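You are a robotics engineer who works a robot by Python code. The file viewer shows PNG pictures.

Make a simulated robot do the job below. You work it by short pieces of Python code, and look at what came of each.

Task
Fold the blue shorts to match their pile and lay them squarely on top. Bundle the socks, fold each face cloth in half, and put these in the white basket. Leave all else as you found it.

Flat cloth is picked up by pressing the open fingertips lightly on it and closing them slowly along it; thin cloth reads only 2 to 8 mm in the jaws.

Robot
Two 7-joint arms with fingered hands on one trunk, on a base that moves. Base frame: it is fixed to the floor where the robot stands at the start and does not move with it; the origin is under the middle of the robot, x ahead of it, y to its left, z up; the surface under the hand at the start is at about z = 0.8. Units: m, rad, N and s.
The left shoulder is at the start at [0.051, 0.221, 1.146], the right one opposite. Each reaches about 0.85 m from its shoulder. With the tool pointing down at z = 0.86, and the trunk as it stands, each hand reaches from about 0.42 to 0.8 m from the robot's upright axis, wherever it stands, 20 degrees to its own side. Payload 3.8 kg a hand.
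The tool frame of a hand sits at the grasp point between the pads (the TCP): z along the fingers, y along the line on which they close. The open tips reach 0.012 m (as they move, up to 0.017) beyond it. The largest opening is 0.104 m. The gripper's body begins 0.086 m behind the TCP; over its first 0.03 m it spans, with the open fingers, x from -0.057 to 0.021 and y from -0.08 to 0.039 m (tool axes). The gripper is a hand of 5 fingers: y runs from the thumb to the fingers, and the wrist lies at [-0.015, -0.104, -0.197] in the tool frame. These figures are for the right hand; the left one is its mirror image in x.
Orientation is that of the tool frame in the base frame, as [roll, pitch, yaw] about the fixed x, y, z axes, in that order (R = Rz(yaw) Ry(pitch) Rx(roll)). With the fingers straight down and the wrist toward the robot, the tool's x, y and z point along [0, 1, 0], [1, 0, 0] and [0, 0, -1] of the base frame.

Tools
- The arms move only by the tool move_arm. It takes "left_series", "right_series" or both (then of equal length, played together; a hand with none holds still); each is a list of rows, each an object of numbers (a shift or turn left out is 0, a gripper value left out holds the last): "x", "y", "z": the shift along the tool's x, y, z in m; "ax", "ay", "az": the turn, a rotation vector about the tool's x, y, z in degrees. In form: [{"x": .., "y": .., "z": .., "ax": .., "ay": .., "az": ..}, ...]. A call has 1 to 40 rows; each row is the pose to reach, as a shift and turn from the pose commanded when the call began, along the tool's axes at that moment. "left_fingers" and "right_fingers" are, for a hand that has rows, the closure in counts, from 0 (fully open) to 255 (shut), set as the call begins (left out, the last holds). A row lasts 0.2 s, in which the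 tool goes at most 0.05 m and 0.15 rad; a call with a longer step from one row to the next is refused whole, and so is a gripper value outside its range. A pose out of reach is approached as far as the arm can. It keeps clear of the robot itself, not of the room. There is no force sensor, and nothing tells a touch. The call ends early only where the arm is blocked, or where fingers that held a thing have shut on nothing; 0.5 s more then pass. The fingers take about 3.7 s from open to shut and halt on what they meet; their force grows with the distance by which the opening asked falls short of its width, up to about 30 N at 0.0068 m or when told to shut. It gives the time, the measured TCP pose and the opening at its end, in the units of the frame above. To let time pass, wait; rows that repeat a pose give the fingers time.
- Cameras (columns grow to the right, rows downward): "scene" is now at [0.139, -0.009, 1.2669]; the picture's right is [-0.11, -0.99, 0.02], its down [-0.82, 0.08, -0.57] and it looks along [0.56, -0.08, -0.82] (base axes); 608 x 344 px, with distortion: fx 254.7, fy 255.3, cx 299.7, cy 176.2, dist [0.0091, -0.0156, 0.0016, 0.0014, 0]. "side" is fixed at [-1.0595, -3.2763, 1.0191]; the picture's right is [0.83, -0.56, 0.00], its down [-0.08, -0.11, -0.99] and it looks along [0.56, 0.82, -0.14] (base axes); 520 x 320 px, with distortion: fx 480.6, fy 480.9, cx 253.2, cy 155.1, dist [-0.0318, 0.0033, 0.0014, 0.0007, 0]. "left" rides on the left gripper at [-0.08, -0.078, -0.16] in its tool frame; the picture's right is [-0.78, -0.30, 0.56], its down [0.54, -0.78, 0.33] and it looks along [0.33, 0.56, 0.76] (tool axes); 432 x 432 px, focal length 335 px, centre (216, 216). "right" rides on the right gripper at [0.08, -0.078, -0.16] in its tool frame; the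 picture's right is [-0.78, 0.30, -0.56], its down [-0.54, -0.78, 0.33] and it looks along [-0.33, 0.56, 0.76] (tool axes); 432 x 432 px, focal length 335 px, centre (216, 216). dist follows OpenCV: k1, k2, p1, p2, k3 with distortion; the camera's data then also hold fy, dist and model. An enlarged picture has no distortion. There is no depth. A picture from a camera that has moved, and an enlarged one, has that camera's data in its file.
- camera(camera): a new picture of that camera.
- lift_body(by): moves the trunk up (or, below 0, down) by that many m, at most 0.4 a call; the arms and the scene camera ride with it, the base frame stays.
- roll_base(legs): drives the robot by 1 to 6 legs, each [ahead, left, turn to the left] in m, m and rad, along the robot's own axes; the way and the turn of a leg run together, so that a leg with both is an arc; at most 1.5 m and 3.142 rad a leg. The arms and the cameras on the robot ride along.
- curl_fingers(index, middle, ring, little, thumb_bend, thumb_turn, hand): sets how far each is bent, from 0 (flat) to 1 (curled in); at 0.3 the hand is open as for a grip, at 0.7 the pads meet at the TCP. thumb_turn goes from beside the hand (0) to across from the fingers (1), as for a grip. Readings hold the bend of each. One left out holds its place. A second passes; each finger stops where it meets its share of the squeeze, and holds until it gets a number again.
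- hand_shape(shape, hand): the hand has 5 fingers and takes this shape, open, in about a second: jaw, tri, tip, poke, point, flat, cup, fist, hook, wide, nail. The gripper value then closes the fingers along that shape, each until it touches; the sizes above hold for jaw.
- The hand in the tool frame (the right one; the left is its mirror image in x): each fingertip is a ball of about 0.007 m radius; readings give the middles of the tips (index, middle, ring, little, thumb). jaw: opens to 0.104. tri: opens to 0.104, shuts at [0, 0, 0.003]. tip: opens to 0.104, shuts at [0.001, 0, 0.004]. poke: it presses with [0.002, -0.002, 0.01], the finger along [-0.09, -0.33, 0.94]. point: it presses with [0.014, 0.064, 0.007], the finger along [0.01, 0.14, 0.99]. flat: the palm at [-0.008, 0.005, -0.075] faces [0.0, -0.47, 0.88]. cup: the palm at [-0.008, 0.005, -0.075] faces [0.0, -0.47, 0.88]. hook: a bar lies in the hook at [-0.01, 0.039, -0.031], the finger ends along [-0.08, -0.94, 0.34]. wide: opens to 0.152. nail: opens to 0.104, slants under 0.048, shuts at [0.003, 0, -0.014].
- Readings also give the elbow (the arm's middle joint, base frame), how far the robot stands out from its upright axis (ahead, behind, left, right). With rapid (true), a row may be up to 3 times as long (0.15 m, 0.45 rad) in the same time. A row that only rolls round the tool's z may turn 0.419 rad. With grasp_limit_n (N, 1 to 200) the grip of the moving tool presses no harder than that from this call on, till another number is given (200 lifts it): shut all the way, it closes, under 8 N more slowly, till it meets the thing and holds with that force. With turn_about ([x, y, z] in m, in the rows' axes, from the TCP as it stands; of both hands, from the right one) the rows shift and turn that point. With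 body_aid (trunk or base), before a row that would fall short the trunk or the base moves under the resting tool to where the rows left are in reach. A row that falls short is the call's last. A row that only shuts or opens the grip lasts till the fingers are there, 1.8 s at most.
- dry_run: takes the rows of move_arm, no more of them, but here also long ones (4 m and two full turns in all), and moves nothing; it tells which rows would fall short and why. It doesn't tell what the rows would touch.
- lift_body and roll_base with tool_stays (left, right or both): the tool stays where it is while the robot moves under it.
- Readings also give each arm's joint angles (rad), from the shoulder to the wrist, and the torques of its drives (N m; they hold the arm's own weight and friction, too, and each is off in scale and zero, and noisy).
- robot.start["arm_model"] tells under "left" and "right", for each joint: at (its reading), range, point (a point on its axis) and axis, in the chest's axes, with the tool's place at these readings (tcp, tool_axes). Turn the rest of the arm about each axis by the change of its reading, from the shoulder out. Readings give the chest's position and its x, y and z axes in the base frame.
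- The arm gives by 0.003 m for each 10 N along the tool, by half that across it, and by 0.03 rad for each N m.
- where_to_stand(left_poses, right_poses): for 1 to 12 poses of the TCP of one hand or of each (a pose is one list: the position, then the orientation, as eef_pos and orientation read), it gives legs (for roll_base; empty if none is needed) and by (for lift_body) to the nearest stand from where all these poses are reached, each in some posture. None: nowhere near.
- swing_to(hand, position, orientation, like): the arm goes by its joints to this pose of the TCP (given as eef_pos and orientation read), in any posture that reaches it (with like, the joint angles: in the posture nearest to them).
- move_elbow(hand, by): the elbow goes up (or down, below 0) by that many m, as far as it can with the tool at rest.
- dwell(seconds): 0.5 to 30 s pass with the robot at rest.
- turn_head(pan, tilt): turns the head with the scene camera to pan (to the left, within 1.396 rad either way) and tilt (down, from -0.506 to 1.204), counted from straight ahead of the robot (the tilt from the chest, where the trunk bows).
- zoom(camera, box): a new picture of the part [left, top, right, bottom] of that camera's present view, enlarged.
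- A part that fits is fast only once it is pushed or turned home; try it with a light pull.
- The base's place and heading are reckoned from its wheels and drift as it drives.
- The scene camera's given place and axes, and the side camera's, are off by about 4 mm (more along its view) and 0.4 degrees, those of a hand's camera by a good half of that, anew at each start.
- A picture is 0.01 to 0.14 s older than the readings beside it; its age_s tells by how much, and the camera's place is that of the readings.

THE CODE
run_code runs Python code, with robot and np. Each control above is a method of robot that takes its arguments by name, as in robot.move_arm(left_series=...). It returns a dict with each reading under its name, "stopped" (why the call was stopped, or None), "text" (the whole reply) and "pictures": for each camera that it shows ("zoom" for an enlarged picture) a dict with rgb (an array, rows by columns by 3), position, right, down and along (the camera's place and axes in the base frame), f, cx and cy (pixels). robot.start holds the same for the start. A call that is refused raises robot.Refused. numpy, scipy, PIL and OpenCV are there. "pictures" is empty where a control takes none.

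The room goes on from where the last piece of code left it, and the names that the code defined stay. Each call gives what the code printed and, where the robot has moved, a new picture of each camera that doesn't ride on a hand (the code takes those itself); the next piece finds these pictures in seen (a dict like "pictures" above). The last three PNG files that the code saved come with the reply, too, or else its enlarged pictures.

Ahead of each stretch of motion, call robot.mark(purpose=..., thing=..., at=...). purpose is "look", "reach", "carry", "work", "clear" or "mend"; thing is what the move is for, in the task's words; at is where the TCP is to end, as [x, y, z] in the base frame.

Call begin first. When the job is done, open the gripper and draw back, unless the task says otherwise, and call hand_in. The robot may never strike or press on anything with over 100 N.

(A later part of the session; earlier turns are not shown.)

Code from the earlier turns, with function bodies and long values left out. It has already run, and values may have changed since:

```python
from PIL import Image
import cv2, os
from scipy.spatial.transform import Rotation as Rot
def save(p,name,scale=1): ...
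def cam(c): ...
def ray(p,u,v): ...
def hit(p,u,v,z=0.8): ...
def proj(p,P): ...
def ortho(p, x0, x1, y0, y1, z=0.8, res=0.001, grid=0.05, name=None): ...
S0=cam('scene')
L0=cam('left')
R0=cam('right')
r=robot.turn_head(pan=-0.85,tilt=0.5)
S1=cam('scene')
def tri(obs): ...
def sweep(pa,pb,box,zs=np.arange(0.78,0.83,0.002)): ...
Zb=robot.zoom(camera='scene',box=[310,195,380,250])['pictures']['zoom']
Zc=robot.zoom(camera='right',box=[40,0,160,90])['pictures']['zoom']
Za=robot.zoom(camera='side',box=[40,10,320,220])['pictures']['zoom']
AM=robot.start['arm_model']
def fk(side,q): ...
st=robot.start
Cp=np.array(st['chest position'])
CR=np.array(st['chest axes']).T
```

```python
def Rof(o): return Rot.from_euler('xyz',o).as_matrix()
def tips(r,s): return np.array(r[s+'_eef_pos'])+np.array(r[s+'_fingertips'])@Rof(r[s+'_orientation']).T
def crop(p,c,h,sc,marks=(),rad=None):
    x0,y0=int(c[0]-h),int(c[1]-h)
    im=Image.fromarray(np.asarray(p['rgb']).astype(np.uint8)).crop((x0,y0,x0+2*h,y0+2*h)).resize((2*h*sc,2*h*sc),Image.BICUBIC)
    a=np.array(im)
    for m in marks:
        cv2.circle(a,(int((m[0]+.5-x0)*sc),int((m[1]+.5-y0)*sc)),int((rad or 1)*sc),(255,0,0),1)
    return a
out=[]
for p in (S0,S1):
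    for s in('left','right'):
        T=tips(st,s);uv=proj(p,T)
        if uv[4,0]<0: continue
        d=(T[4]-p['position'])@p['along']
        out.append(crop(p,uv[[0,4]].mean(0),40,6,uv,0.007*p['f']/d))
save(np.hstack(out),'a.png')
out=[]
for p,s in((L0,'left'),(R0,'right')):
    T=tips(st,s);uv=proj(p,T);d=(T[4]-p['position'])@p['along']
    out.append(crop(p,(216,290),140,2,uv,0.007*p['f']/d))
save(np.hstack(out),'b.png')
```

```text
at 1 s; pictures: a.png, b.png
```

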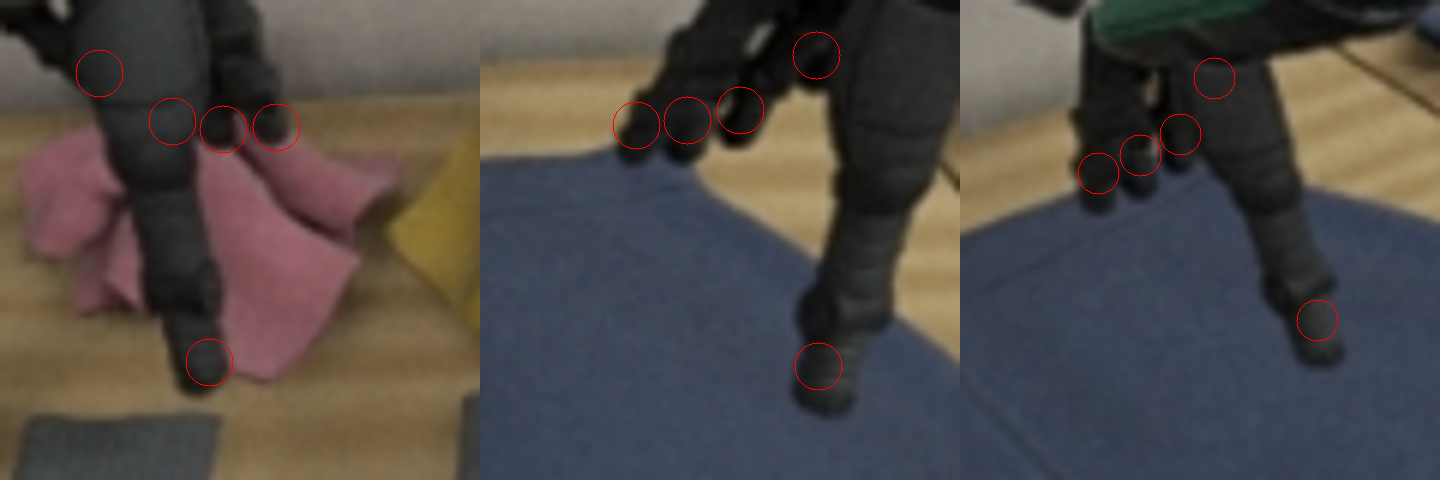

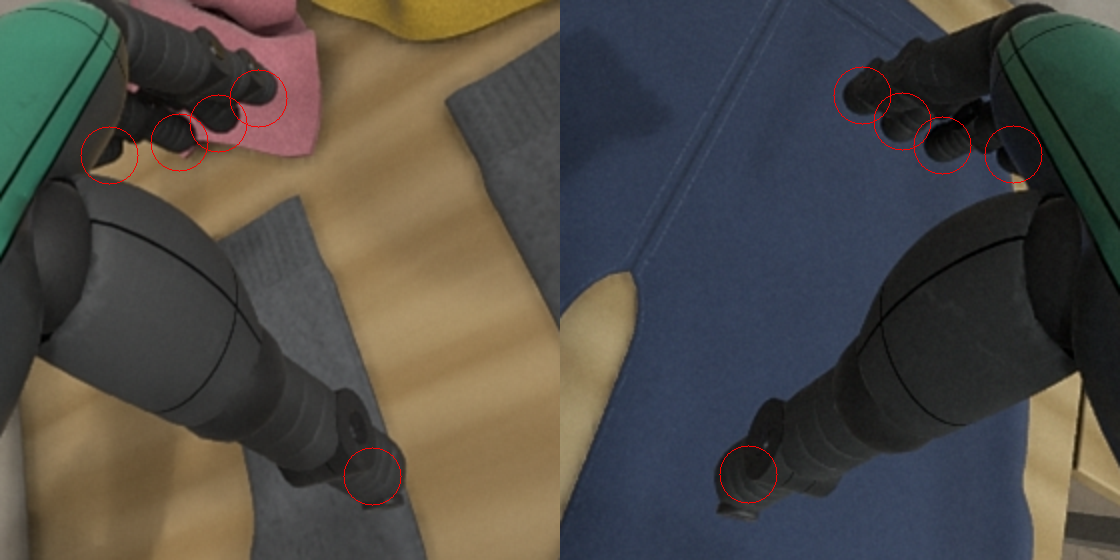

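```python
from scipy.optimize import least_squares
RD=np.array([[0,1,0],[1,0,0],[0,0,-1.]])
def Rz(a): return Rot.from_euler('z',a,degrees=True).as_matrix()
def Rax(v,a): v=np.array(v,float);return Rot.from_rotvec(v/np.linalg.norm(v)*np.radians(a)).as_matrix()
def tool(yaw=0,tilt=0,tdir=0):
    # yaw: heading of thumb->fingers; tilt: fingers point toward heading tdir by this many degrees
    t=np.radians(tdir);ax=[np.sin(t),-np.cos(t),0]
    return Rax(ax,tilt)@Rz(yaw)@RD
CP0=Cp-np.array([0.003,-0.0015,0]);CR0=CR.copy()
def chest(b,dz=0):
    R=Rz(np.degrees(b[2]));return R@CP0+np.array([b[0],b[1],dz]),R@CR0
def ik(side,P,R,ch,q0,reg=0.003):
    cp,cR=ch;Pc=cR.T@(np.array(P)-cp);Rc=cR.T@R
    rg=np.array(AM[side]['range']);q=np.clip(np.array(q0,float),rg[:,0]+.03,rg[:,1]-.03)
    for it in range(80):
        p,Rr,pts,axs=fk(side,q)
        e=np.r_[Pc-p,0.25*Rot.from_matrix(Rc@Rr.T).as_rotvec()]
        if np.linalg.norm(e)<2e-4: break
        J=np.vstack([np.cross(axs,p-pts).T,0.25*axs.T])
        free=np.ones(7,bool)
        for k in range(3):
            Jf=J*free;dq=Jf.T@np.linalg.solve(Jf@Jf.T+1e-4*np.eye(6),e)
            bad=((q+dq<rg[:,0]+.03)&(q<=rg[:,0]+.031))|((q+dq>rg[:,1]-.03)&(q>=rg[:,1]-.031))
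            if not (bad&free).any(): break
            free&=~bad
        n=np.abs(dq).max()
        if n>0.25:dq*=0.25/n
        q=np.clip(q+dq,rg[:,0]+.03,rg[:,1]-.03)
    return q,np.linalg.norm(e)
def caps(side,q,ch):
    cp,cR=ch;p,R,pts,axs=fk(side,q);W=lambda v:cR@v+cp
    m=1 if side=='right' else -1
    t=lambda v:W(p+R@(np.array(v)*[m,1,1]))
    return [(W(pts[1]),W(pts[3]),0.05),(W(pts[3]),W(pts[5]),0.04),(W(pts[5]),t([-0.015,-0.03,-0.11]),0.045),(t([-0.015,-0.02,-0.1]),t([-0.01,0,-0.02]),0.04),(t([0.08,-0.078,-0.16]),t([0.0,-0.078,-0.16]),0.028)]
def segd(a,b,c,d):
    s=np.linspace(0,1,12)[:,None];A=a+(b-a)*s;B=c+(d-c)*s
    return np.linalg.norm(A[:,None]-B[None],axis=-1).min()
def clear(ql,qr,ch):
    A=caps('left',ql,ch);B=caps('right',qr,ch)
    dd=min(segd(a[0],a[1],b[0],b[1])-a[2]-b[2] for a in A for b in B)
    cp,cR=ch
    body=[(cp+cR@[0,-0.08,-0.09],cp+cR@[0,0.08,-0.09],0.14),(cp+cR@[0,0,0.15],cp+cR@[0.09,0,0.15],0.06)]
    db=min(segd(a[0],a[1],b[0],b[1])-a[2]-b[2] for a in A[1:]+B[1:] for b in body)
    return round(dd,3),round(db,3)
def margin(side,q):
    rg=np.array(AM[side]['range']);return np.minimum(q-rg[:,0],rg[:,1]-q)
q0={s:np.array(st[s+'_joint angles']) for s in('left','right')}
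np.set_printoptions(precision=3,suppress=True,linewidth=160)
for bx in (0.05,0.08):
  for tilt in (20,30):
    for name,by,pl,pr in(('start',-0.02,[0.37,0.01,0.81],[0.785,-0.115,0.81]),('start',0.06,[0.37,0.01,0.81],[0.785,-0.115,0.81]),('end',-0.36,[0.365,-0.595,0.82],[0.78,-0.475,0.82]),('end',-0.44,[0.365,-0.595,0.82],[0.78,-0.475,0.82])):
        ch=chest([bx,by,0])
        ql,el=ik('left',pl,tool(-90),ch,q0['left']);qr,er=ik('right',pr,tool(90,tilt),ch,q0['right'])
        print(bx,tilt,name,by,'L',ql,round(el,3),'R',qr,round(er,3),clear(ql,qr,ch))
```

```text
0.05 20 start -0.02 L [ 0.629  0.791 -0.912  2.218  1.177 -1.202 -0.495] 0.0 R [ 1.66   0.141 -2.536  0.483 -2.832 -0.823 -2.12 ] 0.039 (np.float64(0.26), np.float64(0.094))
0.05 20 start 0.06 L [ 0.753  0.544 -1.074  2.103  1.032 -1.232 -0.337] 0.0 R [ 1.629  0.239 -2.536  0.403 -2.832 -0.959 -2.184] 0.038 (np.float64(0.214), np.float64(0.093))
0.05 20 end -0.36 L [ 0.966 -0.027 -1.295  1.626  0.895 -1.187 -0.136] 0.0 R [ 1.577  0.11  -2.536  0.264 -2.832 -0.972 -2.102] 0.038 (np.float64(0.027), np.float64(0.097))
0.05 20 end -0.44 L [ 0.888  0.222 -1.22   1.886  0.925 -1.238 -0.179] 0.0 R [ 1.623  0.021 -2.536  0.377 -2.832 -0.819 -2.046] 0.042 (np.float64(0.076), np.float64(0.085))
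0.05 30 start -0.02 L [ 0.629  0.791 -0.912  2.218  1.177 -1.202 -0.495] 0.0 R [ 1.659  0.13  -2.536  0.5   -2.832 -0.707 -2.225] 0.012 (np.float64(0.254), np.float64(0.094))
0.05 30 start 0.06 L [ 0.753  0.544 -1.074  2.103  1.032 -1.232 -0.337] 0.0 R [ 1.587  0.204 -2.536  0.324 -2.832 -0.892 -2.276] 0.009 (np.float64(0.198), np.float64(0.093))
0.05 30 end -0.36 L [ 0.966 -0.027 -1.295  1.626  0.895 -1.187 -0.136] 0.0 R [ 1.714  0.195 -2.536  0.597 -2.832 -0.699 -2.25 ] 0.012 (np.float64(0.071), np.float64(0.097))
0.05 30 end -0.44 L [ 0.888  0.222 -1.22   1.886  0.925 -1.238 -0.179] 0.0 R [ 1.711  0.062 -2.536  0.594 -2.832 -0.598 -2.166] 0.015 (np.float64(0.097), np.float64(0.085))
0.08 20 start -0.02 L [ 0.574  0.834 -0.922  2.315  1.122 -1.186 -0.44 ] 0.0 R [ 1.701  0.182 -2.536  0.603 -2.832 -0.782 -2.14 ] 0.03 (np.float64(0.276), np.float64(0.067))
0.08 20 start 0.06 L [ 0.711  0.569 -1.099  2.194  0.968 -1.236 -0.274] 0.0 R [ 1.472  0.15  -2.536  0.065 -2.832 -1.148 -2.137] 0.029 (np.float64(0.168), np.float64(0.065))
0.08 20 end -0.36 L [ 0.936 -0.018 -1.33   1.709  0.837 -1.206 -0.059] 0.0 R [ 1.738  0.236 -2.536  0.661 -2.832 -0.793 -2.162] 0.032 (np.float64(0.08), np.float64(0.07))
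0.08 20 end -0.44 L [ 0.855  0.233 -1.254  1.97   0.863 -1.255 -0.108] 0.0 R [ 1.758  0.111 -2.536  0.7   -2.832 -0.673 -2.074] 0.031 (np.float64(0.121), np.float64(0.057))
0.08 30 start -0.02 L [ 0.574  0.834 -0.922  2.315  1.122 -1.186 -0.44 ] 0.0 R [ 1.795  0.233 -2.536  0.835 -2.832 -0.551 -2.268] 0.007 (np.float64(0.264), np.float64(0.067))
0.08 30 start 0.06 L [ 0.711  0.569 -1.099  2.194  0.968 -1.236 -0.274] 0.0 R [ 1.777  0.363 -2.536  0.793 -2.832 -0.673 -2.363] 0.008 (np.float64(0.252), np.float64(0.065))
0.08 30 end -0.36 L [ 0.936 -0.018 -1.33   1.709  0.837 -1.206 -0.059] 0.0 R [ 1.838  0.297 -2.536  0.91  -2.832 -0.549 -2.299] 0.008 (np.float64(0.105), np.float64(0.07))
0.08 30 end -0.44 L [ 0.855  0.233 -1.254  1.97   0.863 -1.255 -0.108] 0.0 R [ 1.826  0.138 -2.536  0.872 -2.832 -0.468 -2.187] 0.008 (np.float64(0.134), np.float64(0.057))
at 1 s; pictures: none, as the robot has not moved
```

```python
def show(side,P,R,ch,seeds):
    res=[]
    for sd in seeds:
        q,e=ik(side,P,R,ch,sd)
        cp,cR=ch;el=cR@fk(side,q)[2][3]+cp
        res.append((q,e,el))
        print('   ',q,round(e,3),'elb',el,'m',margin(side,q).min().round(2))
    return res
qa=np.array([1.3,0.5,-0.8,1.0,0.9,-1.3,0.0]);qb=np.array([1.3,0.5,-0.8,1.0,0.9-np.pi,1.3,-2.6]);qc=np.array([1.3,0.5,-1.5,1.0,-2.0,1.3,2.6])
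for bx,by,yaw,tilt in((0.06,0.04,90,30),(0.08,0.04,90,35),(0.06,0.04,70,30),(0.06,0.04,60,25),(0.06,0.04,45,20),(0.06,0.04,0,10)):
    print(bx,by,yaw,tilt);show('right',[0.785,-0.115,0.81],tool(yaw,tilt,yaw-90 if yaw>40 else 0),chest([bx,by,0]),[qa,qb,qc])
```

```text
0.06 0.04 90 30
    [ 1.244  0.263 -0.744  0.542  1.466 -1.026 -1.864] 0.0 elb [ 0.374 -0.236  1.035] m 0.51
    [ 1.692  0.253 -2.536  0.577 -2.832 -0.751 -2.298] 0.009 elb [ 0.394 -0.237  1.115] m 0.03
    [ 1.315  0.318 -1.063  0.544 -1.372  0.948  1.275] 0.0 elb [ 0.377 -0.247  1.048] m 0.51
0.08 0.04 90 35
    [ 1.088  0.435 -0.794  0.923  1.467 -0.922 -1.732] 0.0 elb [ 0.362 -0.284  1.002] m 0.84
    [ 1.812  0.379 -2.506  0.922 -2.832 -0.527 -2.431] 0.0 elb [ 0.407 -0.272  1.149] m 0.03
    [ 1.219  0.517 -1.123  0.923 -1.395  0.794  1.403] 0.0 elb [ 0.369 -0.301  1.03 ] m 0.89
0.06 0.04 70 30
    [ 1.138  0.392 -0.879  0.914  1.194 -0.8   -1.188] 0.0 elb [ 0.352 -0.27   1.01 ] m 0.79
    [ 1.831  0.327 -2.536  0.956 -2.832 -0.269 -2.098] 0.013 elb [ 0.391 -0.258  1.155] m 0.03
    [ 1.275  0.465 -1.212  0.915 -1.7    0.675  2.002] 0.0 elb [ 0.36  -0.286  1.039] m 0.87
0.06 0.04 60 25
    [ 1.162  0.366 -0.895  0.899  1.068 -0.823 -0.908] 0.0 elb [ 0.357 -0.263  1.014] m 0.77
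    [ 1.898  0.334 -2.536  1.146 -1.783  0.05  -2.972] 0.034 elb [ 0.389 -0.26   1.173] m 0.03
    [ 1.3    0.438 -1.234  0.9   -1.833  0.701  2.306] 0.0 elb [ 0.365 -0.278  1.044] m 0.7
0.06 0.04 45 20
    [ 1.183  0.338 -0.923  0.896  0.882 -0.853 -0.503] 0.0 elb [ 0.361 -0.254  1.018] m 0.74
    [ 1.815  0.391 -2.286  1.057 -1.735  0.323 -2.972] 0.041 elb [ 0.387 -0.27   1.155] m 0.03
    [ 1.33   0.408 -1.278  0.896 -2.024  0.736  2.743] 0.0 elb [ 0.37  -0.27   1.049] m 0.26
0.06 0.04 0 10
    [ 1.082  0.36  -0.886  1.058  0.413 -0.894  0.63 ] 0.0 elb [ 0.346 -0.261  0.995] m 0.76
    [ 1.129  0.392 -0.992  1.058 -2.674  0.873 -2.453] 0.0 elb [ 0.35  -0.269  1.005] m 0.19
    [ 0.909  0.054 -0.077  0.955 -2.832  0.895  2.972] 0.053 elb [ 0.331 -0.193  0.956] m 0.03
at 1 s; pictures: none, as the robot has not moved
```

```python
def fold_pts(th,yf=-0.293):
    t=np.radians(th)
    near=np.array([0.37-0.005*th/180,yf+0.295*np.cos(t),0.812+0.275*np.sin(t)+0.01*th/180])
    far=np.array([0.78-0.005*th/180,yf+0.172*np.cos(t),0.812+0.16*np.sin(t)+0.01*th/180])
    return near,far
def evalplan(bx,ya,yb,psi,tilt,ntilt=0,dz=0,verbose=False):
    ql=q0['left'].copy();qr=qa.copy();w=[]
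    for th,y in [(t,ya) for t in (0,30,60,90)]+[(t,yb) for t in (90,120,150,180)]:
        ch=chest([bx,y,np.radians(psi)],dz);n,f=fold_pts(th)
        ql,el=ik('left',n,tool(-90,ntilt),ch,ql);qr,er=ik('right',f,tool(90,tilt),ch,qr)
        c=clear(ql,qr,ch);w.append([el,er,c[0],c[1],margin('left',ql).min(),margin('right',qr).min()])
        if verbose: print(th,y,ql,qr,np.array(w[-1]))
    w=np.array(w);return np.r_[w[:,:2].max(0),w[:,2:].min(0)]
for psi in (0,15):
  for bx in (0.04,0.07):
    for ya,yb in((-0.1,-0.42),(-0.15,-0.42),(-0.15,-0.48),(-0.22,-0.48),(-0.22,-0.55)):
        print(psi,bx,ya,yb,evalplan(bx,ya,yb,psi,35))
```

```text
0 0.04 -0.1 -0.42 [0.    0.018 0.04  0.064 0.186 0.145]
0 0.04 -0.15 -0.42 [ 0.     0.025 -0.013  0.061  0.167  0.03 ]
0 0.04 -0.15 -0.48 [ 0.     0.081 -0.003  0.061  0.167  0.03 ]
0 0.04 -0.22 -0.48 [0.    0.068 0.013 0.045 0.192 0.03 ]
0 0.04 -0.22 -0.55 [0.    0.152 0.037 0.045 0.192 0.03 ]
0 0.07 -0.1 -0.42 [0.    0.    0.061 0.039 0.078 0.26 ]
0 0.07 -0.15 -0.42 [0.    0.    0.061 0.036 0.058 0.261]
0 0.07 -0.15 -0.48 [0.    0.01  0.093 0.036 0.058 0.03 ]
0 0.07 -0.22 -0.48 [0.08  0.01  0.113 0.018 0.03  0.03 ]
0 0.07 -0.22 -0.55 [0.024 0.044 0.06  0.018 0.03  0.03 ]
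15 0.04 -0.1 -0.42 [0.    0.    0.06  0.064 0.062 0.682]
15 0.04 -0.15 -0.42 [0.    0.    0.076 0.064 0.199 0.683]
15 0.04 -0.15 -0.48 [0.    0.    0.088 0.073 0.138 0.474]
15 0.04 -0.22 -0.48 [0.    0.    0.094 0.052 0.176 0.474]
15 0.04 -0.22 -0.55 [0.    0.039 0.036 0.052 0.096 0.03 ]
15 0.07 -0.1 -0.42 [0.    0.    0.059 0.038 0.069 0.765]
15 0.07 -0.15 -0.42 [0.    0.    0.086 0.038 0.198 0.766]
15 0.07 -0.15 -0.48 [0.    0.    0.086 0.049 0.136 0.579]
15 0.07 -0.22 -0.48 [0.    0.    0.115 0.024 0.188 0.58 ]
15 0.07 -0.22 -0.55 [0.    0.    0.126 0.024 0.107 0.278]
at 1 s; pictures: none, as the robot has not moved
```

```python
def plan1(ride,yf=-0.293,rn=0.295,rf=0.172):
    h=ride/2;tn=np.arccos(h/rn);tf=np.arccos(h/rf);A=[];B=[]
    for s in np.linspace(0,1,5):
        a,b=s*tn,s*tf
        A.append((np.array([0.37,yf+rn*np.cos(a),0.812+0.275*np.sin(a)]),np.array([0.78,yf+rf*np.cos(b),0.812+0.16*np.sin(b)])))
        a,b=np.pi-(1-s)*tn,np.pi-(1-s)*tf
        B.append((np.array([0.366,yf+rn*np.cos(a),0.82+0.27*np.sin(a)]),np.array([0.776,yf+rf*np.cos(b),0.82+0.155*np.sin(b)])))
    return A,B
def ev(bx,ya,ride,psi,tilt,verbose=False):
    A,B=plan1(ride);ql=q0['left'].copy();qr=qa.copy();w=[]
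    for (n,f),y in [(a,ya) for a in A]+[(b,ya-ride) for b in B]:
        ch=chest([bx,y,np.radians(psi)])
        ql,el=ik('left',n,tool(-90),ch,ql);qr,er=ik('right',f,tool(90,tilt),ch,qr)
        c=clear(ql,qr,ch);w.append([el,er,c[0],c[1],margin('left',ql).min(),margin('right',qr).min()])
        if verbose: print(n,f,ql,qr,np.array(w[-1]))
    w=np.array(w);return np.r_[w[:,:2].max(0),w[:,2:].min(0)]
for psi in (15,25):
  for bx in (0.04,):
   for tilt in (25,35):
    for ya in (-0.24,-0.28,-0.32):
        print(psi,bx,tilt,ya,ev(bx,ya,0.18,psi,tilt))
```

```text
15 0.04 25 -0.24 [ 0.     0.039 -0.008  0.062  0.33   0.03 ]
15 0.04 25 -0.28 [0.    0.034 0.008 0.065 0.306 0.03 ]
15 0.04 25 -0.32 [0.    0.044 0.025 0.075 0.275 0.03 ]
15 0.04 35 -0.24 [0.    0.    0.069 0.062 0.33  0.604]
15 0.04 35 -0.28 [0.    0.    0.085 0.065 0.306 0.438]
15 0.04 35 -0.32 [0.    0.051 0.019 0.075 0.275 0.03 ]
25 0.04 25 -0.24 [0.    0.    0.056 0.049 0.167 0.838]
25 0.04 25 -0.28 [0.    0.    0.074 0.052 0.269 0.682]
25 0.04 25 -0.32 [0.    0.    0.093 0.062 0.23  0.404]
25 0.04 35 -0.24 [0.    0.    0.077 0.049 0.167 0.939]
25 0.04 35 -0.28 [0.    0.    0.095 0.052 0.269 0.823]
25 0.04 35 -0.32 [0.    0.    0.113 0.062 0.23  0.687]
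at 1 s; pictures: none, as the robot has not moved
```

```python
from scipy.spatial.transform import Slerp
last=[r if 'left_eef_pos' in r else st]
last=[st]
def bpose(r=None): return np.array((r or last[0])['robot x, y, heading'],float)
def meas(s,r=None):
    r=r or last[0];return np.array(r[s+'_eef_pos'],float),Rof(r[s+'_orientation'])
cmd={s:(meas(s)[0],Rz(np.degrees(0.003))@RD) for s in('left','right')}
def eul(R): return Rot.from_matrix(R).as_euler('xyz').tolist()
def ang(Ra,Rb): return np.linalg.norm(Rot.from_matrix(Ra.T@Rb).as_rotvec())
def rep(r,sides=('left','right')):
    last[0]=r
    print('t',r['time_s'],'stopped',r['stopped'],'base',bpose(r),'chest z',r['chest position'][2])
    for s in sides:
        P,R=meas(s,r)
        print(' ',s[0].upper(),P,'err mm',((P-cmd[s][0])*1000).round(1),'rot %.3f'%ang(R,cmd[s][1]),'w',r[s+'_gripper_width'],'q',np.array(r[s+'_joint angles']).round(2),'elb',np.array(r[s+'_elbow']))
def sync(s): cmd[s]=meas(s)
def rows_of(s,poses):
    P0,R0=cmd[s];out=[]
    for P,R in poses:
        d=R0.T@(np.array(P)-P0);a=np.degrees(Rot.from_matrix(R0.T@R).as_rotvec())
        out.append(dict(x=float(d[0]),y=float(d[1]),z=float(d[2]),ax=float(a[0]),ay=float(a[1]),az=float(a[2])))
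    return out
def dense(paths,v=0.04,w=0.13,nmin=1,ease=True,smooth=0):
    # paths: {side:[(P,R),...]} with equally many waypoints; returns rows of equal count
    sides=list(paths);W={s:[cmd[s]]+[(np.array(P,float),R) for P,R in paths[s]] for s in sides}
    n=len(W[sides[0]]);seg=[]
    for i in range(n-1):
        seg.append(max(1e-6,max(max(np.linalg.norm(W[s][i+1][0]-W[s][i][0])/v,ang(W[s][i][1],W[s][i+1][1])/w) for s in sides)))
    T=np.r_[0,np.cumsum(seg)];tot=T[-1]
    N=max(nmin,int(np.ceil(tot+(1.0 if ease and tot>2 else 0))))
    wts=np.ones(N)
    if ease and tot>2: wts[0]=0.6;wts[-1]=0.4
    ts=np.cumsum(wts)/wts.sum()*tot
    out={}
    for s in sides:
        Ps=np.array([a[0] for a in W[s]]);sl=Slerp(T,Rot.from_matrix([a[1] for a in W[s]]))
        P=np.array([[np.interp(t,T,Ps[:,k]) for k in range(3)] for t in ts])
        for _ in range(smooth):
            Q=np.vstack([Ps[0],P]);P[:-1]=0.25*Q[:-2]+0.5*Q[1:-1]+0.25*Q[2:]
        out[s]=[(P[i],sl(min(t,tot)).as_matrix()) for i,t in enumerate(ts)]
    return out
def cnt(wd): return int(np.clip(round(255*(1-wd/0.1036)),0,255))
def play(D,lf=None,rf=None,quiet=False,**kw):
    n=len(next(iter(D.values())));r=None
    for i in range(0,n,40):
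        a=dict(kw)
        for s in D: a[s+'_series']=rows_of(s,D[s][i:i+40])
        if lf is not None: a['left_fingers']=lf
        if rf is not None: a['right_fingers']=rf
        r=robot.move_arm(**a);last[0]=r
        for s in D: cmd[s]=D[s][min(i+39,n-1)]
        off=max(np.linalg.norm(meas(s,r)[0]-cmd[s][0]) for s in D)
        if r['stopped'] or off>0.02:
            print('!!',r['stopped'],off);print(r['text'])
            rep(r,list(D))
            for s in D: sync(s)
            raise RuntimeError('move ended short')
    if not quiet: rep(r,list(D))
    return r
def dry(D):
    n=len(next(iter(D.values())));idx=list(range(n)) if n<=40 else np.linspace(0,n-1,40).round().astype(int)
    r=robot.dry_run(**{s+'_series':rows_of(s,[D[s][i] for i in idx]) for s in D});print(n,'rows:',r['text']);return r
def go(L=None,R=None,lf=None,rf=None,v=0.04,w=0.13,nmin=1,smooth=0,test=False,quiet=False,**kw):
    paths={}
    if L is not None: paths['left']=L
    if R is not None: paths['right']=R
    D=dense(paths,v,w,nmin,smooth=smooth)
    if test: return dry(D)
    return play(D,lf,rf,quiet,**kw)
def leg_to(b,t):
    th=t[2]-b[2];d=Rz(-np.degrees(b[2]))[:2,:2]@(np.array(t[:2])-b[:2])
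    if abs(th)>1e-4:
        V=np.array([[np.sin(th),-(1-np.cos(th))],[1-np.cos(th),np.sin(th)]])/th;d=np.linalg.solve(V,d)
    return [float(d[0]),float(d[1]),float(th)]
def roll(*ts,stay=None):
    b0=bpose();b=b0.copy();legs=[]
    for t in ts:
        t=np.array([t[0],t[1],np.radians(t[2])]);legs.append(leg_to(b,t));b=t
    r=robot.roll_base(legs=legs,**({'tool_stays':stay} if stay else {}));b1=bpose(r)
    Q=Rz(np.degrees(b1[2]-b0[2]))
    for s in cmd:
        if stay in(s,'both'): continue
        cmd[s]=(Q@(cmd[s][0]-[b0[0],b0[1],0])+[b1[0],b1[1],0],Q@cmd[s][1])
    rep(r);return r
def chest_now(): return np.array(last[0]['chest position']),np.array(last[0]['chest axes']).T
def qnow(s): return np.array(last[0][s+'_joint angles'])
ch=chest([0.04,-0.28,np.radians(25)])
for P in ([0.76,-0.13,0.90],[0.70,-0.16,0.93]):
    qt,e=ik('right',P,tool(90,28),ch,qa);print(qt,e)
    for s in np.linspace(0,1,9):
        p,R,pts,_=fk('right',q0['right']*(1-s)+qt*s);print('  ',ch[1]@p+ch[0],'at present stand',CR@p+Cp)
```

```text
[ 1.217  0.493 -0.852  1.128  1.108 -0.985 -0.914] 1.3353715702057241e-05
   [ 0.623 -0.343  0.986] at present stand [ 0.505 -0.305  0.986]
   [ 0.594 -0.234  1.019] at present stand [ 0.524 -0.194  1.019]
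   [ 0.592 -0.166  1.105] at present stand [ 0.551 -0.132  1.105]
   [ 0.641 -0.151  1.194] at present stand [ 0.602 -0.139  1.194]
   [ 0.73  -0.173  1.233] at present stand [ 0.674 -0.196  1.233]
   [ 0.821 -0.199  1.195] at present stand [ 0.745 -0.258  1.195]
   [ 0.869 -0.202  1.095] at present stand [ 0.788 -0.282  1.095]
   [ 0.847 -0.175  0.98 ] at present stand [ 0.779 -0.248  0.98 ]
   [ 0.76 -0.13  0.9 ] at present stand [ 0.719 -0.17   0.9  ]
[ 1.124  0.698 -0.828  1.543  1.077 -1.074 -0.692] 1.066188606579292e-06
   [ 0.623 -0.343  0.986] at present stand [ 0.505 -0.305  0.986]
   [ 0.58  -0.232  1.02 ] at present stand [ 0.513 -0.186  1.02 ]
   [ 0.561 -0.165  1.107] at present stand [ 0.524 -0.117  1.107]
   [ 0.594 -0.149  1.201] at present stand [ 0.56  -0.117  1.201]
   [ 0.671 -0.169  1.247] at present stand [ 0.622 -0.167  1.247]
   [ 0.757 -0.195  1.219] at present stand [ 0.689 -0.227  1.219]
   [ 0.805 -0.202  1.127] at present stand [ 0.73  -0.254  1.127]
   [ 0.786 -0.186  1.014] at present stand [ 0.719 -0.232  1.014]
   [ 0.7  -0.16  0.93] at present stand [ 0.652 -0.172  0.93 ]
at 1 s; pictures: none, as the robot has not moved
```

```python
robot.mark(purpose='reach',thing='blue shorts',at=[0.76,-0.13,0.91])
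Rt=Rz(-25)@tool(90,28);Pt=np.array([0.72,-0.17,0.91])
qt,e=ik('right',Pt,Rt,chest_now(),qa)
r=robot.swing_to(hand='right',position=Pt.tolist(),orientation=eul(Rt),like=qt.tolist())
cmd['right']=(Pt,Rt);rep(r)
roll((0.04,-0.28,25))
r=robot.turn_head(pan=-0.35,tilt=0.85);last[0]=r
S=cam('scene');Rr=cam('right')
ortho(S,0.28,0.92,-0.66,0.15,z=0.803,res=0.001,name='a.png');save(Rr,'b.png',1.5)
```

```text
t 5.7 stopped None base [ 0.003 -0.002  0.003] chest z 1.1511
  L [0.559 0.137 0.971] err mm [ 0.3  0.  -0.4] rot 0.011 w 0.1036 q [ 1.05  0.58 -0.69  1.89  0.61 -1.7   0.76] elb [0.266 0.364 1.006]
  R [ 0.72 -0.17  0.91] err mm [-0.3  0.2 -0.4] rot 0.002 w 0.104 q [ 1.22  0.48 -0.82  1.13  1.09 -1.02 -0.92] elb [ 0.297 -0.337  1.036]
t 8.3 stopped None base [ 0.034 -0.278  0.438] chest z 1.151
  L [0.483 0.085 0.972] err mm [3.6 3.1 0.2] rot 0.012 w 0.1036 q [ 1.05  0.58 -0.69  1.89  0.61 -1.7   0.76] elb [0.121 0.166 1.006]
  R [ 0.76  -0.123  0.909] err mm [ 4.6  4.9 -0.5] rot 0.009 w 0.104 q [ 1.22  0.48 -0.82  1.13  1.09 -1.02 -0.92] elb [ 0.449 -0.455  1.036]
at 10 s; pictures: scene, side, a.png, b.png
```

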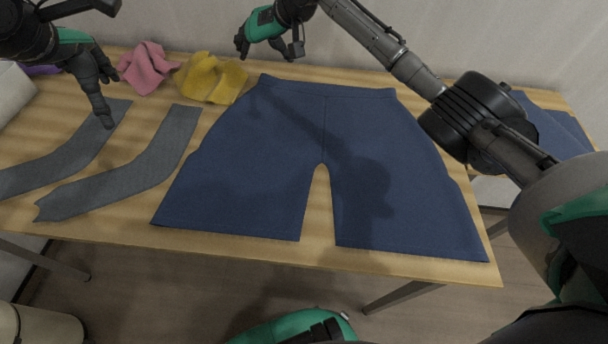

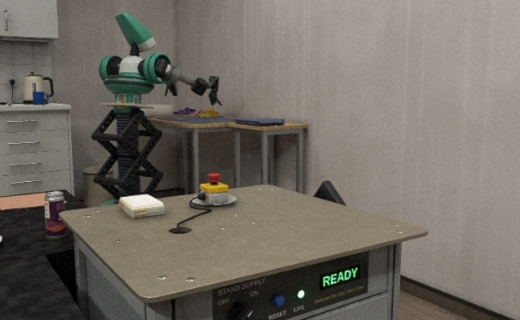

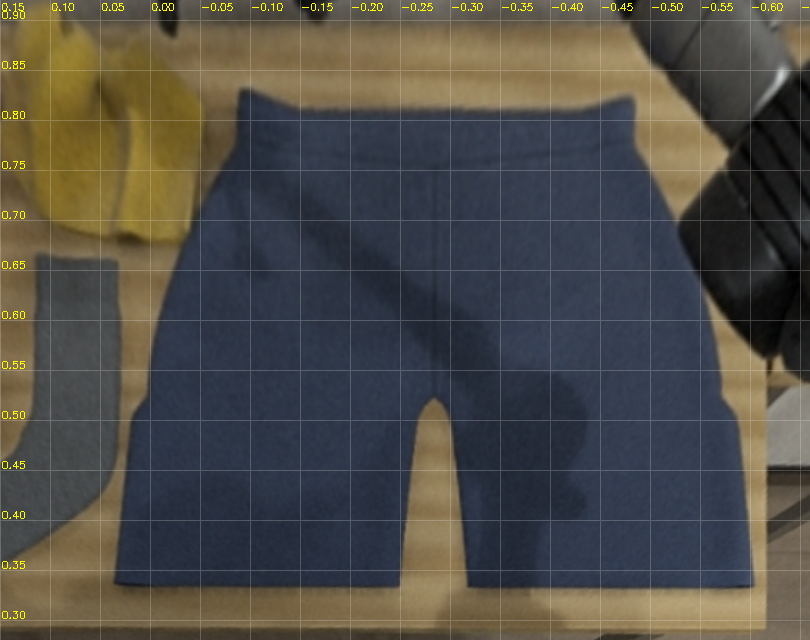

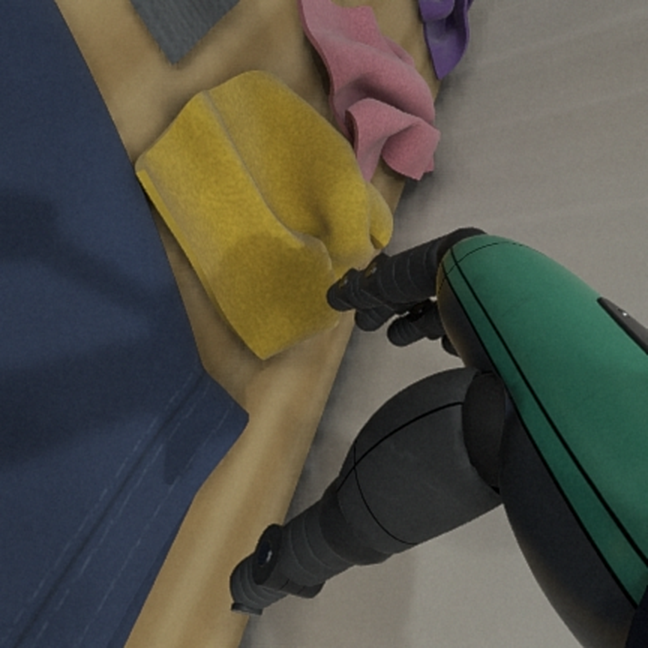

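```python
def bpose(r=None):
    r=r or last[0];A=np.array(r['chest axes']);h=np.arctan2(-A[1][0],A[1][1]);c=r['chest position']
    return np.array([c[0]-0.0115*np.cos(h),c[1]-0.0115*np.sin(h),h])
CP0=np.array([0.0115,0,1.1511])
b=bpose();print(b)
Q=Rz(np.degrees(b[2]))
cmd['right']=(Q@Pt+[b[0],b[1],0],Q@Rt)
cmd['left']=(Q@np.array(st['left_eef_pos'])+[b[0],b[1],0],Q@RD)
rep(last[0])
Lc=cam('left')
def zoomw(c,p,P,h):
    uv=proj(p,P)[0];H,W=p['rgb'].shape[:2];hv=h*H/W
    x0=int(np.clip(uv[0]-h,0,W-2*h));y0=int(np.clip(uv[1]-hv,0,H-2*hv))
    return robot.zoom(camera=c,box=[x0,y0,int(x0+2*h),int(y0+2*hv)])['pictures']['zoom']
Zw=zoomw('scene',S,[0.79,-0.1,0.81],55)
a=ortho(Zw,0.68,0.88,-0.22,0.0,z=0.81,res=0.0004,grid=0.02);b_=ortho(Rr,0.68,0.88,-0.22,0.0,z=0.81,res=0.0004,grid=0.02)
save(np.hstack([a,b_]),'a.png');save(Zw,'b.png');
ortho(Lc,0.45,0.92,-0.1,0.5,z=0.803,res=0.001,name='c.png');
```

```text
[ 0.036 -0.276  0.442]
t 9.6 stopped None base [ 0.036 -0.276  0.442] chest z 1.1513
  L [0.483 0.086 0.972] err mm [ 0.3 -0.2  0. ] rot 0.011 w 0.1036 q [ 1.05  0.58 -0.69  1.89  0.61 -1.7   0.76] elb [0.121 0.166 1.006]
  R [ 0.759 -0.123  0.909] err mm [-0.1 -0.5 -0.5] rot 0.003 w 0.104 q [ 1.22  0.48 -0.82  1.13  1.09 -1.02 -0.92] elb [ 0.449 -0.455  1.036]
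at 10 s; pictures: a.png, b.png, c.png
```

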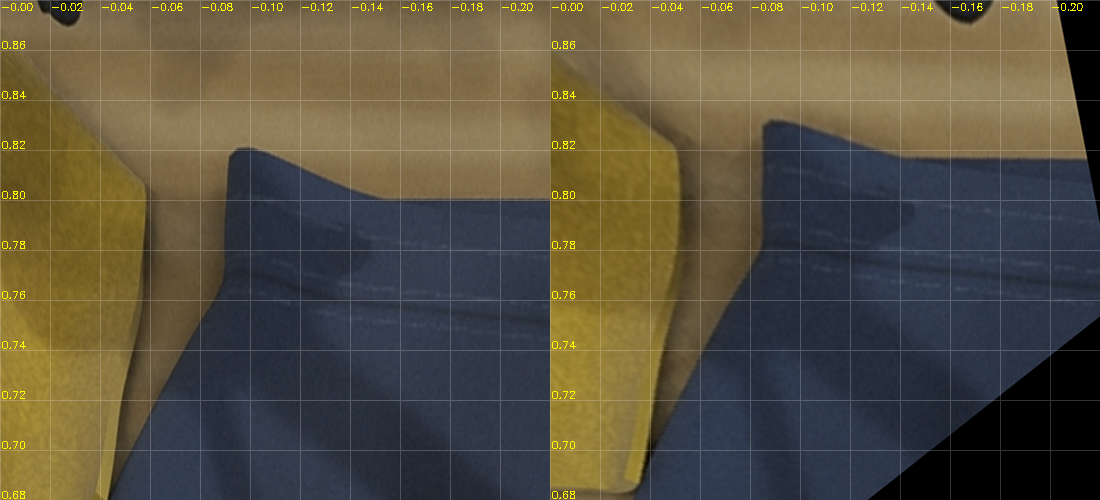

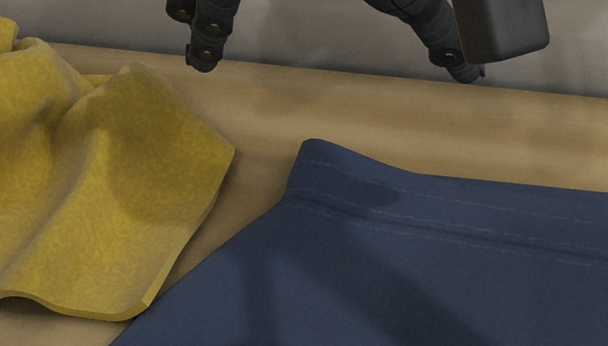

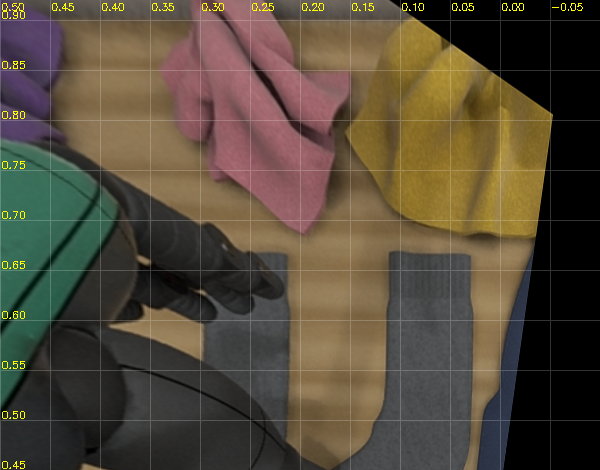

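```python
robot.mark(purpose='reach',thing='blue shorts',at=[0.362,0.011,0.84])
Lp=[([0.362,0.011,0.84],tool(-90))];Rp=[([0.79,-0.108,0.84],tool(90,28))]
d=go(Lp,Rp,test=True)
```

```text
17 rows: every row is in reach
left fingertips at the last pose, as now bent (base frame): [[0.355, -0.048, 0.839], [0.372, -0.049, 0.838], [0.388, -0.05, 0.842], [0.404, -0.047, 0.86], [0.361, 0.069, 0.84]]
right fingertips at the last pose, as now bent (base frame): [[0.786, -0.051, 0.835], [0.801, -0.05, 0.842], [0.814, -0.05, 0.853], [0.819, -0.052, 0.877], [0.791, -0.168, 0.838]]
at 10 s; pictures: scene, side
```

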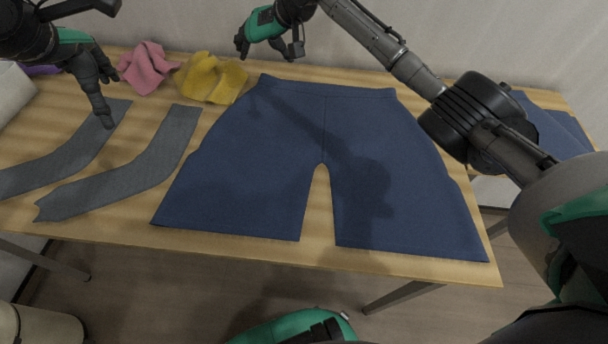

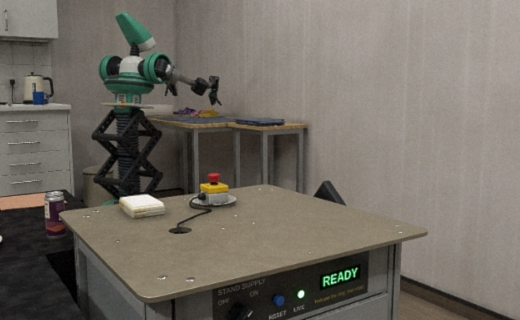

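```python
Rr0=Rr
r=go(Lp,Rp,lf=cnt(0.056),rf=cnt(0.056))
for s in cmd: print(s,r[s+'_fingertips'],r[s+'_bend'],r[s+'_joint torques']);print(tips(r,s))
Lc=cam('left');Rr=cam('right');S=cam('scene')
save(np.hstack([Lc['rgb'],Rr['rgb']]),'a.png',1.5)
a=ortho(Lc,0.28,0.48,-0.1,0.12,z=0.805,res=0.0004,grid=0.02);b_=ortho(Rr,0.68,0.88,-0.22,0.0,z=0.81,res=0.0004,grid=0.02)
save(np.hstack([a,b_]),'b.png')
print(sweep(Rr0,Rr,(0.70,0.77,-0.09,-0.02),np.arange(0.795,0.825,0.001)))
```

```text
t 13.5 stopped None base [ 0.036 -0.276  0.442] chest z 1.1514
  L [0.362 0.011 0.842] err mm [-0.3 -0.5  1.7] rot 0.009 w 0.0564 q [ 0.81  0.71 -0.72  1.77  1.58 -1.62 -1.22] elb [0.06  0.173 0.975]
  R [ 0.79  -0.108  0.84 ] err mm [-0.2 -0.5 -0.2] rot 0.001 w 0.0551 q [ 1.23  0.31 -0.81  0.75  1.13 -0.86 -1.16] elb [ 0.443 -0.405  1.033]
left [[-0.0057, 0.0359, 0.0037], [0.0111, 0.0356, 0.0037], [0.026, 0.0359, 0.0009], [0.0432, 0.039, -0.0123], [0.0002, -0.0361, 0.0029]] [0.48, 0.48, 0.48, 0.49, 0.49, 1.0] [11.98, 2.9, 6.05, 4.28, 0.67, 0.41, 0.01]
[[ 0.356 -0.025  0.838]
 [ 0.373 -0.025  0.838]
 [ 0.388 -0.025  0.841]
 [ 0.405 -0.028  0.854]
 [ 0.362  0.047  0.839]]
right [[0.0063, 0.0354, 0.0041], [-0.011, 0.0355, 0.0039], [-0.0271, 0.036, -0.0005], [-0.0417, 0.0377, -0.0134], [0.0005, -0.0363, 0.0028]] [0.49, 0.48, 0.48, 0.49, 0.5, 1.0] [17.76, 1.73, 3.03, 6.49, 0.31, 0.45, 0.1]
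[[ 0.786 -0.073  0.833]
 [ 0.801 -0.073  0.841]
 [ 0.813 -0.072  0.853]
 [ 0.82  -0.071  0.871]
 [ 0.791 -0.145  0.837]]
(np.float64(0.812), np.float64(0.9898798085846918))
at 13 s; pictures: scene, side, a.png, b.png
```

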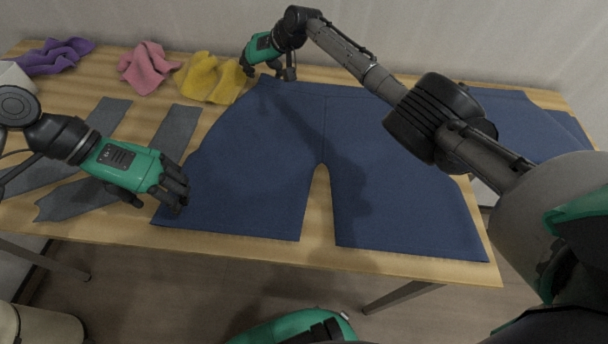

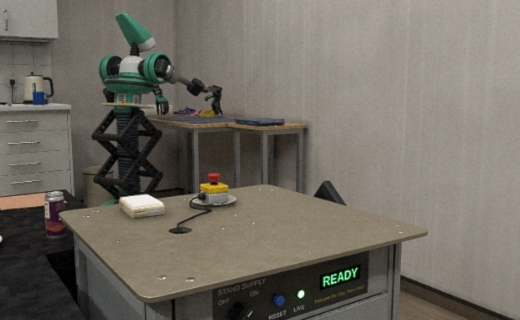

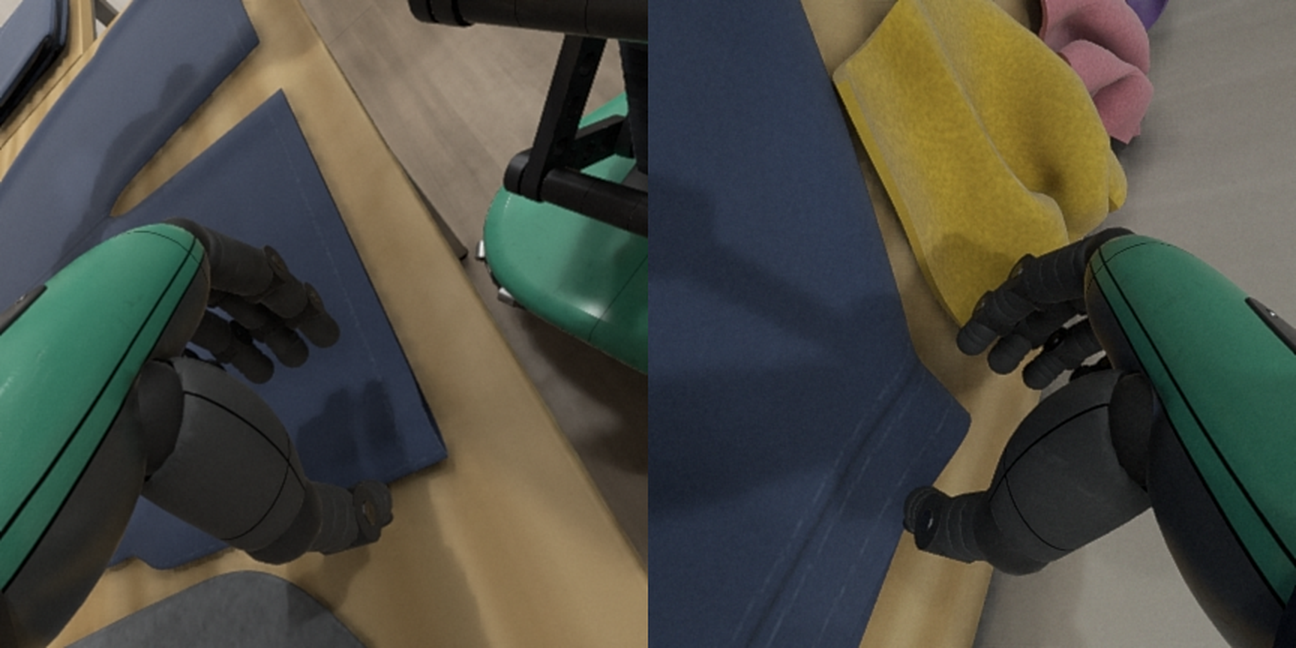

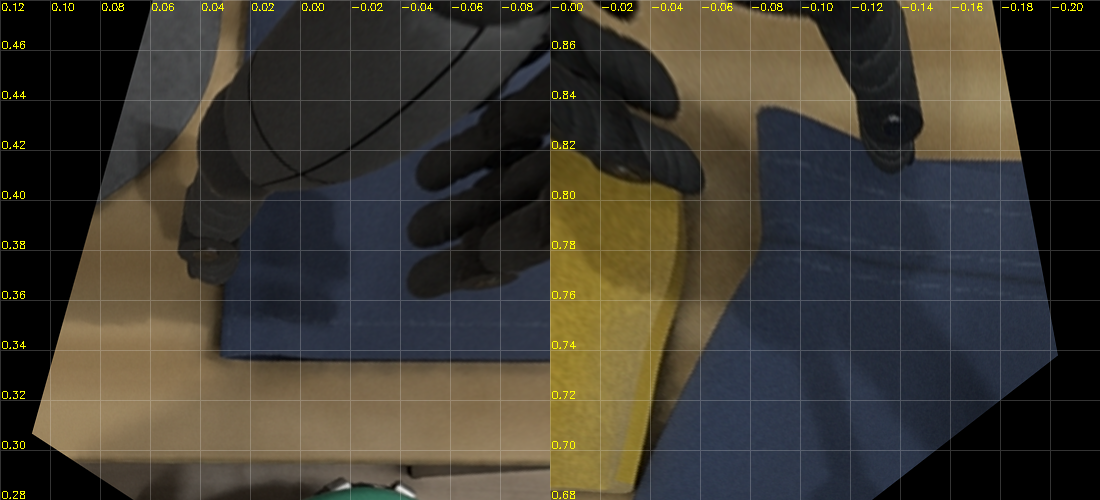

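```python
def force(s,r=None):
    # joint torques mapped to a tool force (includes arm weight): only differences mean something
    r=r or last[0];cp,cR=np.array(r['chest position']),np.array(r['chest axes']).T
    p,R,pts,axs=fk(s,r[s+'_joint angles']);J=np.vstack([np.cross(axs,p-pts).T,axs.T])
    Jz=(cR@J[:3])[2];t=np.array(r[s+'_joint torques']);return -(Jz@t)/(Jz@Jz)
def st_(r):
    for s in cmd: print('   ',s,'z %.4f'%r[s+'_eef_pos'][2],'dz %.1f'%((r[s+'_eef_pos'][2]-cmd[s][0][2])*1e3),'Fz %.1f'%force(s,r),'w',r[s+'_gripper_width'],'tq',r[s+'_joint torques'],'tipz',tips(r,s)[[0,1,4],2].round(4))
st_(last[0])
robot.mark(purpose='reach',thing='blue shorts',at=[0.362,0.011,0.812])
r=go([([0.362,0.010,0.816],tool(-90))],[([0.79,-0.107,0.822],tool(90,28))],v=0.01,quiet=True);st_(r)
r=go([([0.362,0.010,0.811],tool(-90))],[([0.79,-0.107,0.817],tool(90,28))],v=0.003,quiet=True);st_(r)
Lc=cam('left');Rr=cam('right')
save(np.hstack([Lc['rgb'],Rr['rgb']]),'a.png',1.5)
```

```text
left z 0.8417 dz 1.7 Fz -25.4 w 0.0564 tq [11.98, 2.9, 6.05, 4.28, 0.67, 0.41, 0.01] tipz [0.838 0.838 0.839]
    right z 0.8398 dz -0.2 Fz -22.8 w 0.0551 tq [17.76, 1.73, 3.03, 6.49, 0.31, 0.45, 0.1] tipz [0.833 0.842 0.837]
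    left z 0.8172 dz 1.2 Fz -25.6 w 0.0564 tq [12.0, 1.83, 5.96, 4.41, 0.67, 0.3, -0.08] tipz [0.814 0.814 0.814]
    right z 0.8216 dz -0.4 Fz -23.6 w 0.0551 tq [18.73, 0.74, 2.98, 5.73, 0.36, 0.48, 0.02] tipz [0.815 0.823 0.819]
    left z 0.8124 dz 1.4 Fz -26.8 w 0.0564 tq [12.6, 2.39, 6.37, 4.57, 0.76, 0.21, 0.06] tipz [0.809 0.809 0.809]
    right z 0.8203 dz 3.3 Fz -18.5 w 0.0554 tq [14.56, 1.65, 2.3, 4.93, 0.12, 0.16, 0.03] tipz [0.814 0.822 0.817]
at 16 s; pictures: scene, side, a.png
```

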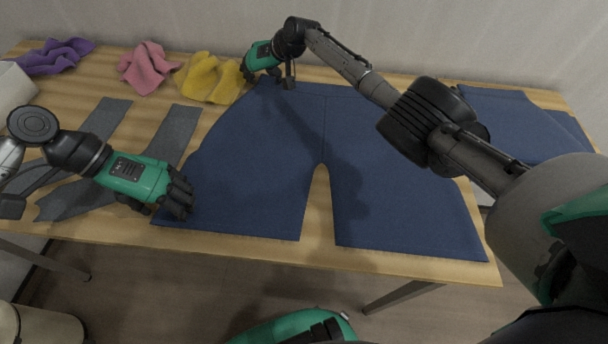

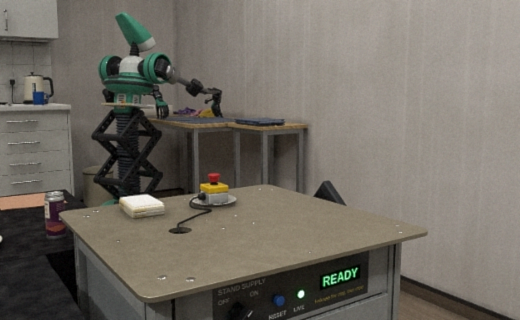

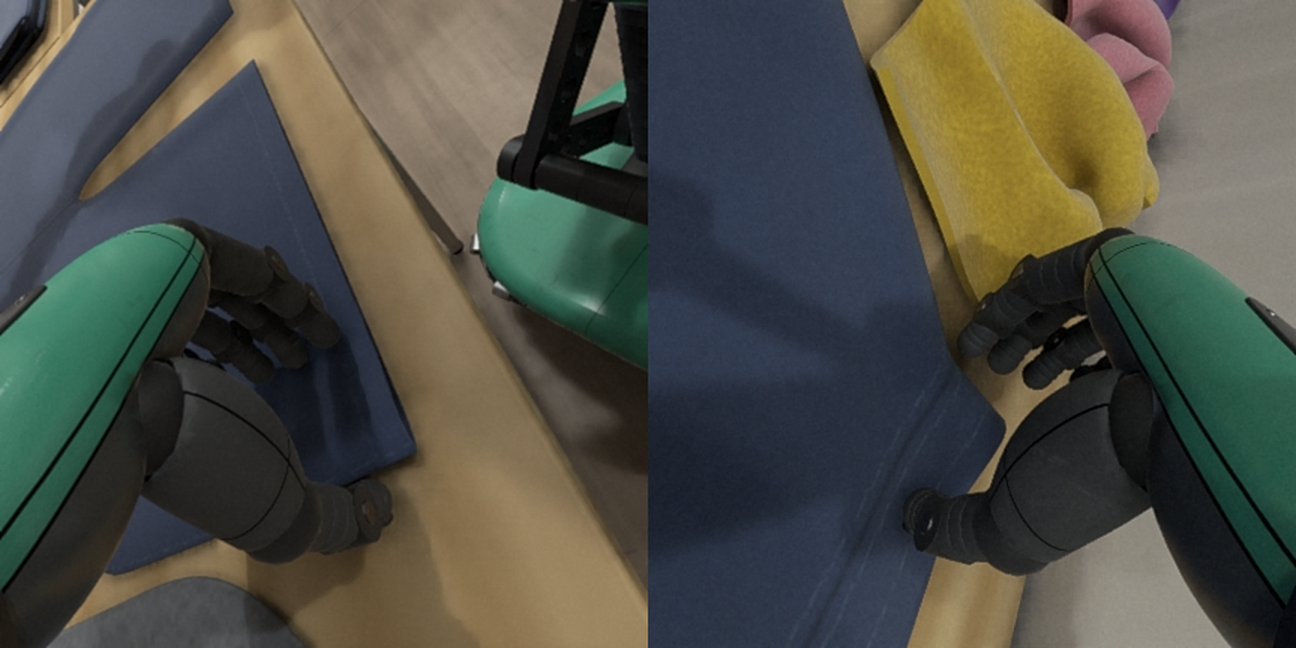

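```python
r=go([([0.362,0.010,0.806],tool(-90))],None,v=0.003,quiet=True);st_(r)
Lc=cam('left');save(Lc,'a.png',1.5)
```

```text
left z 0.8100 dz 4.0 Fz -21.0 w 0.0561 tq [10.31, 3.36, 5.01, 3.51, 0.3, 0.08, -0.03] tipz [0.806 0.806 0.807]
    right z 0.8211 dz 4.1 Fz -17.8 w 0.0558 tq [14.17, 0.96, 1.72, 4.88, 0.26, -0.03, 0.12] tipz [0.815 0.823 0.818]
at 16 s; pictures: scene, side, a.png
```

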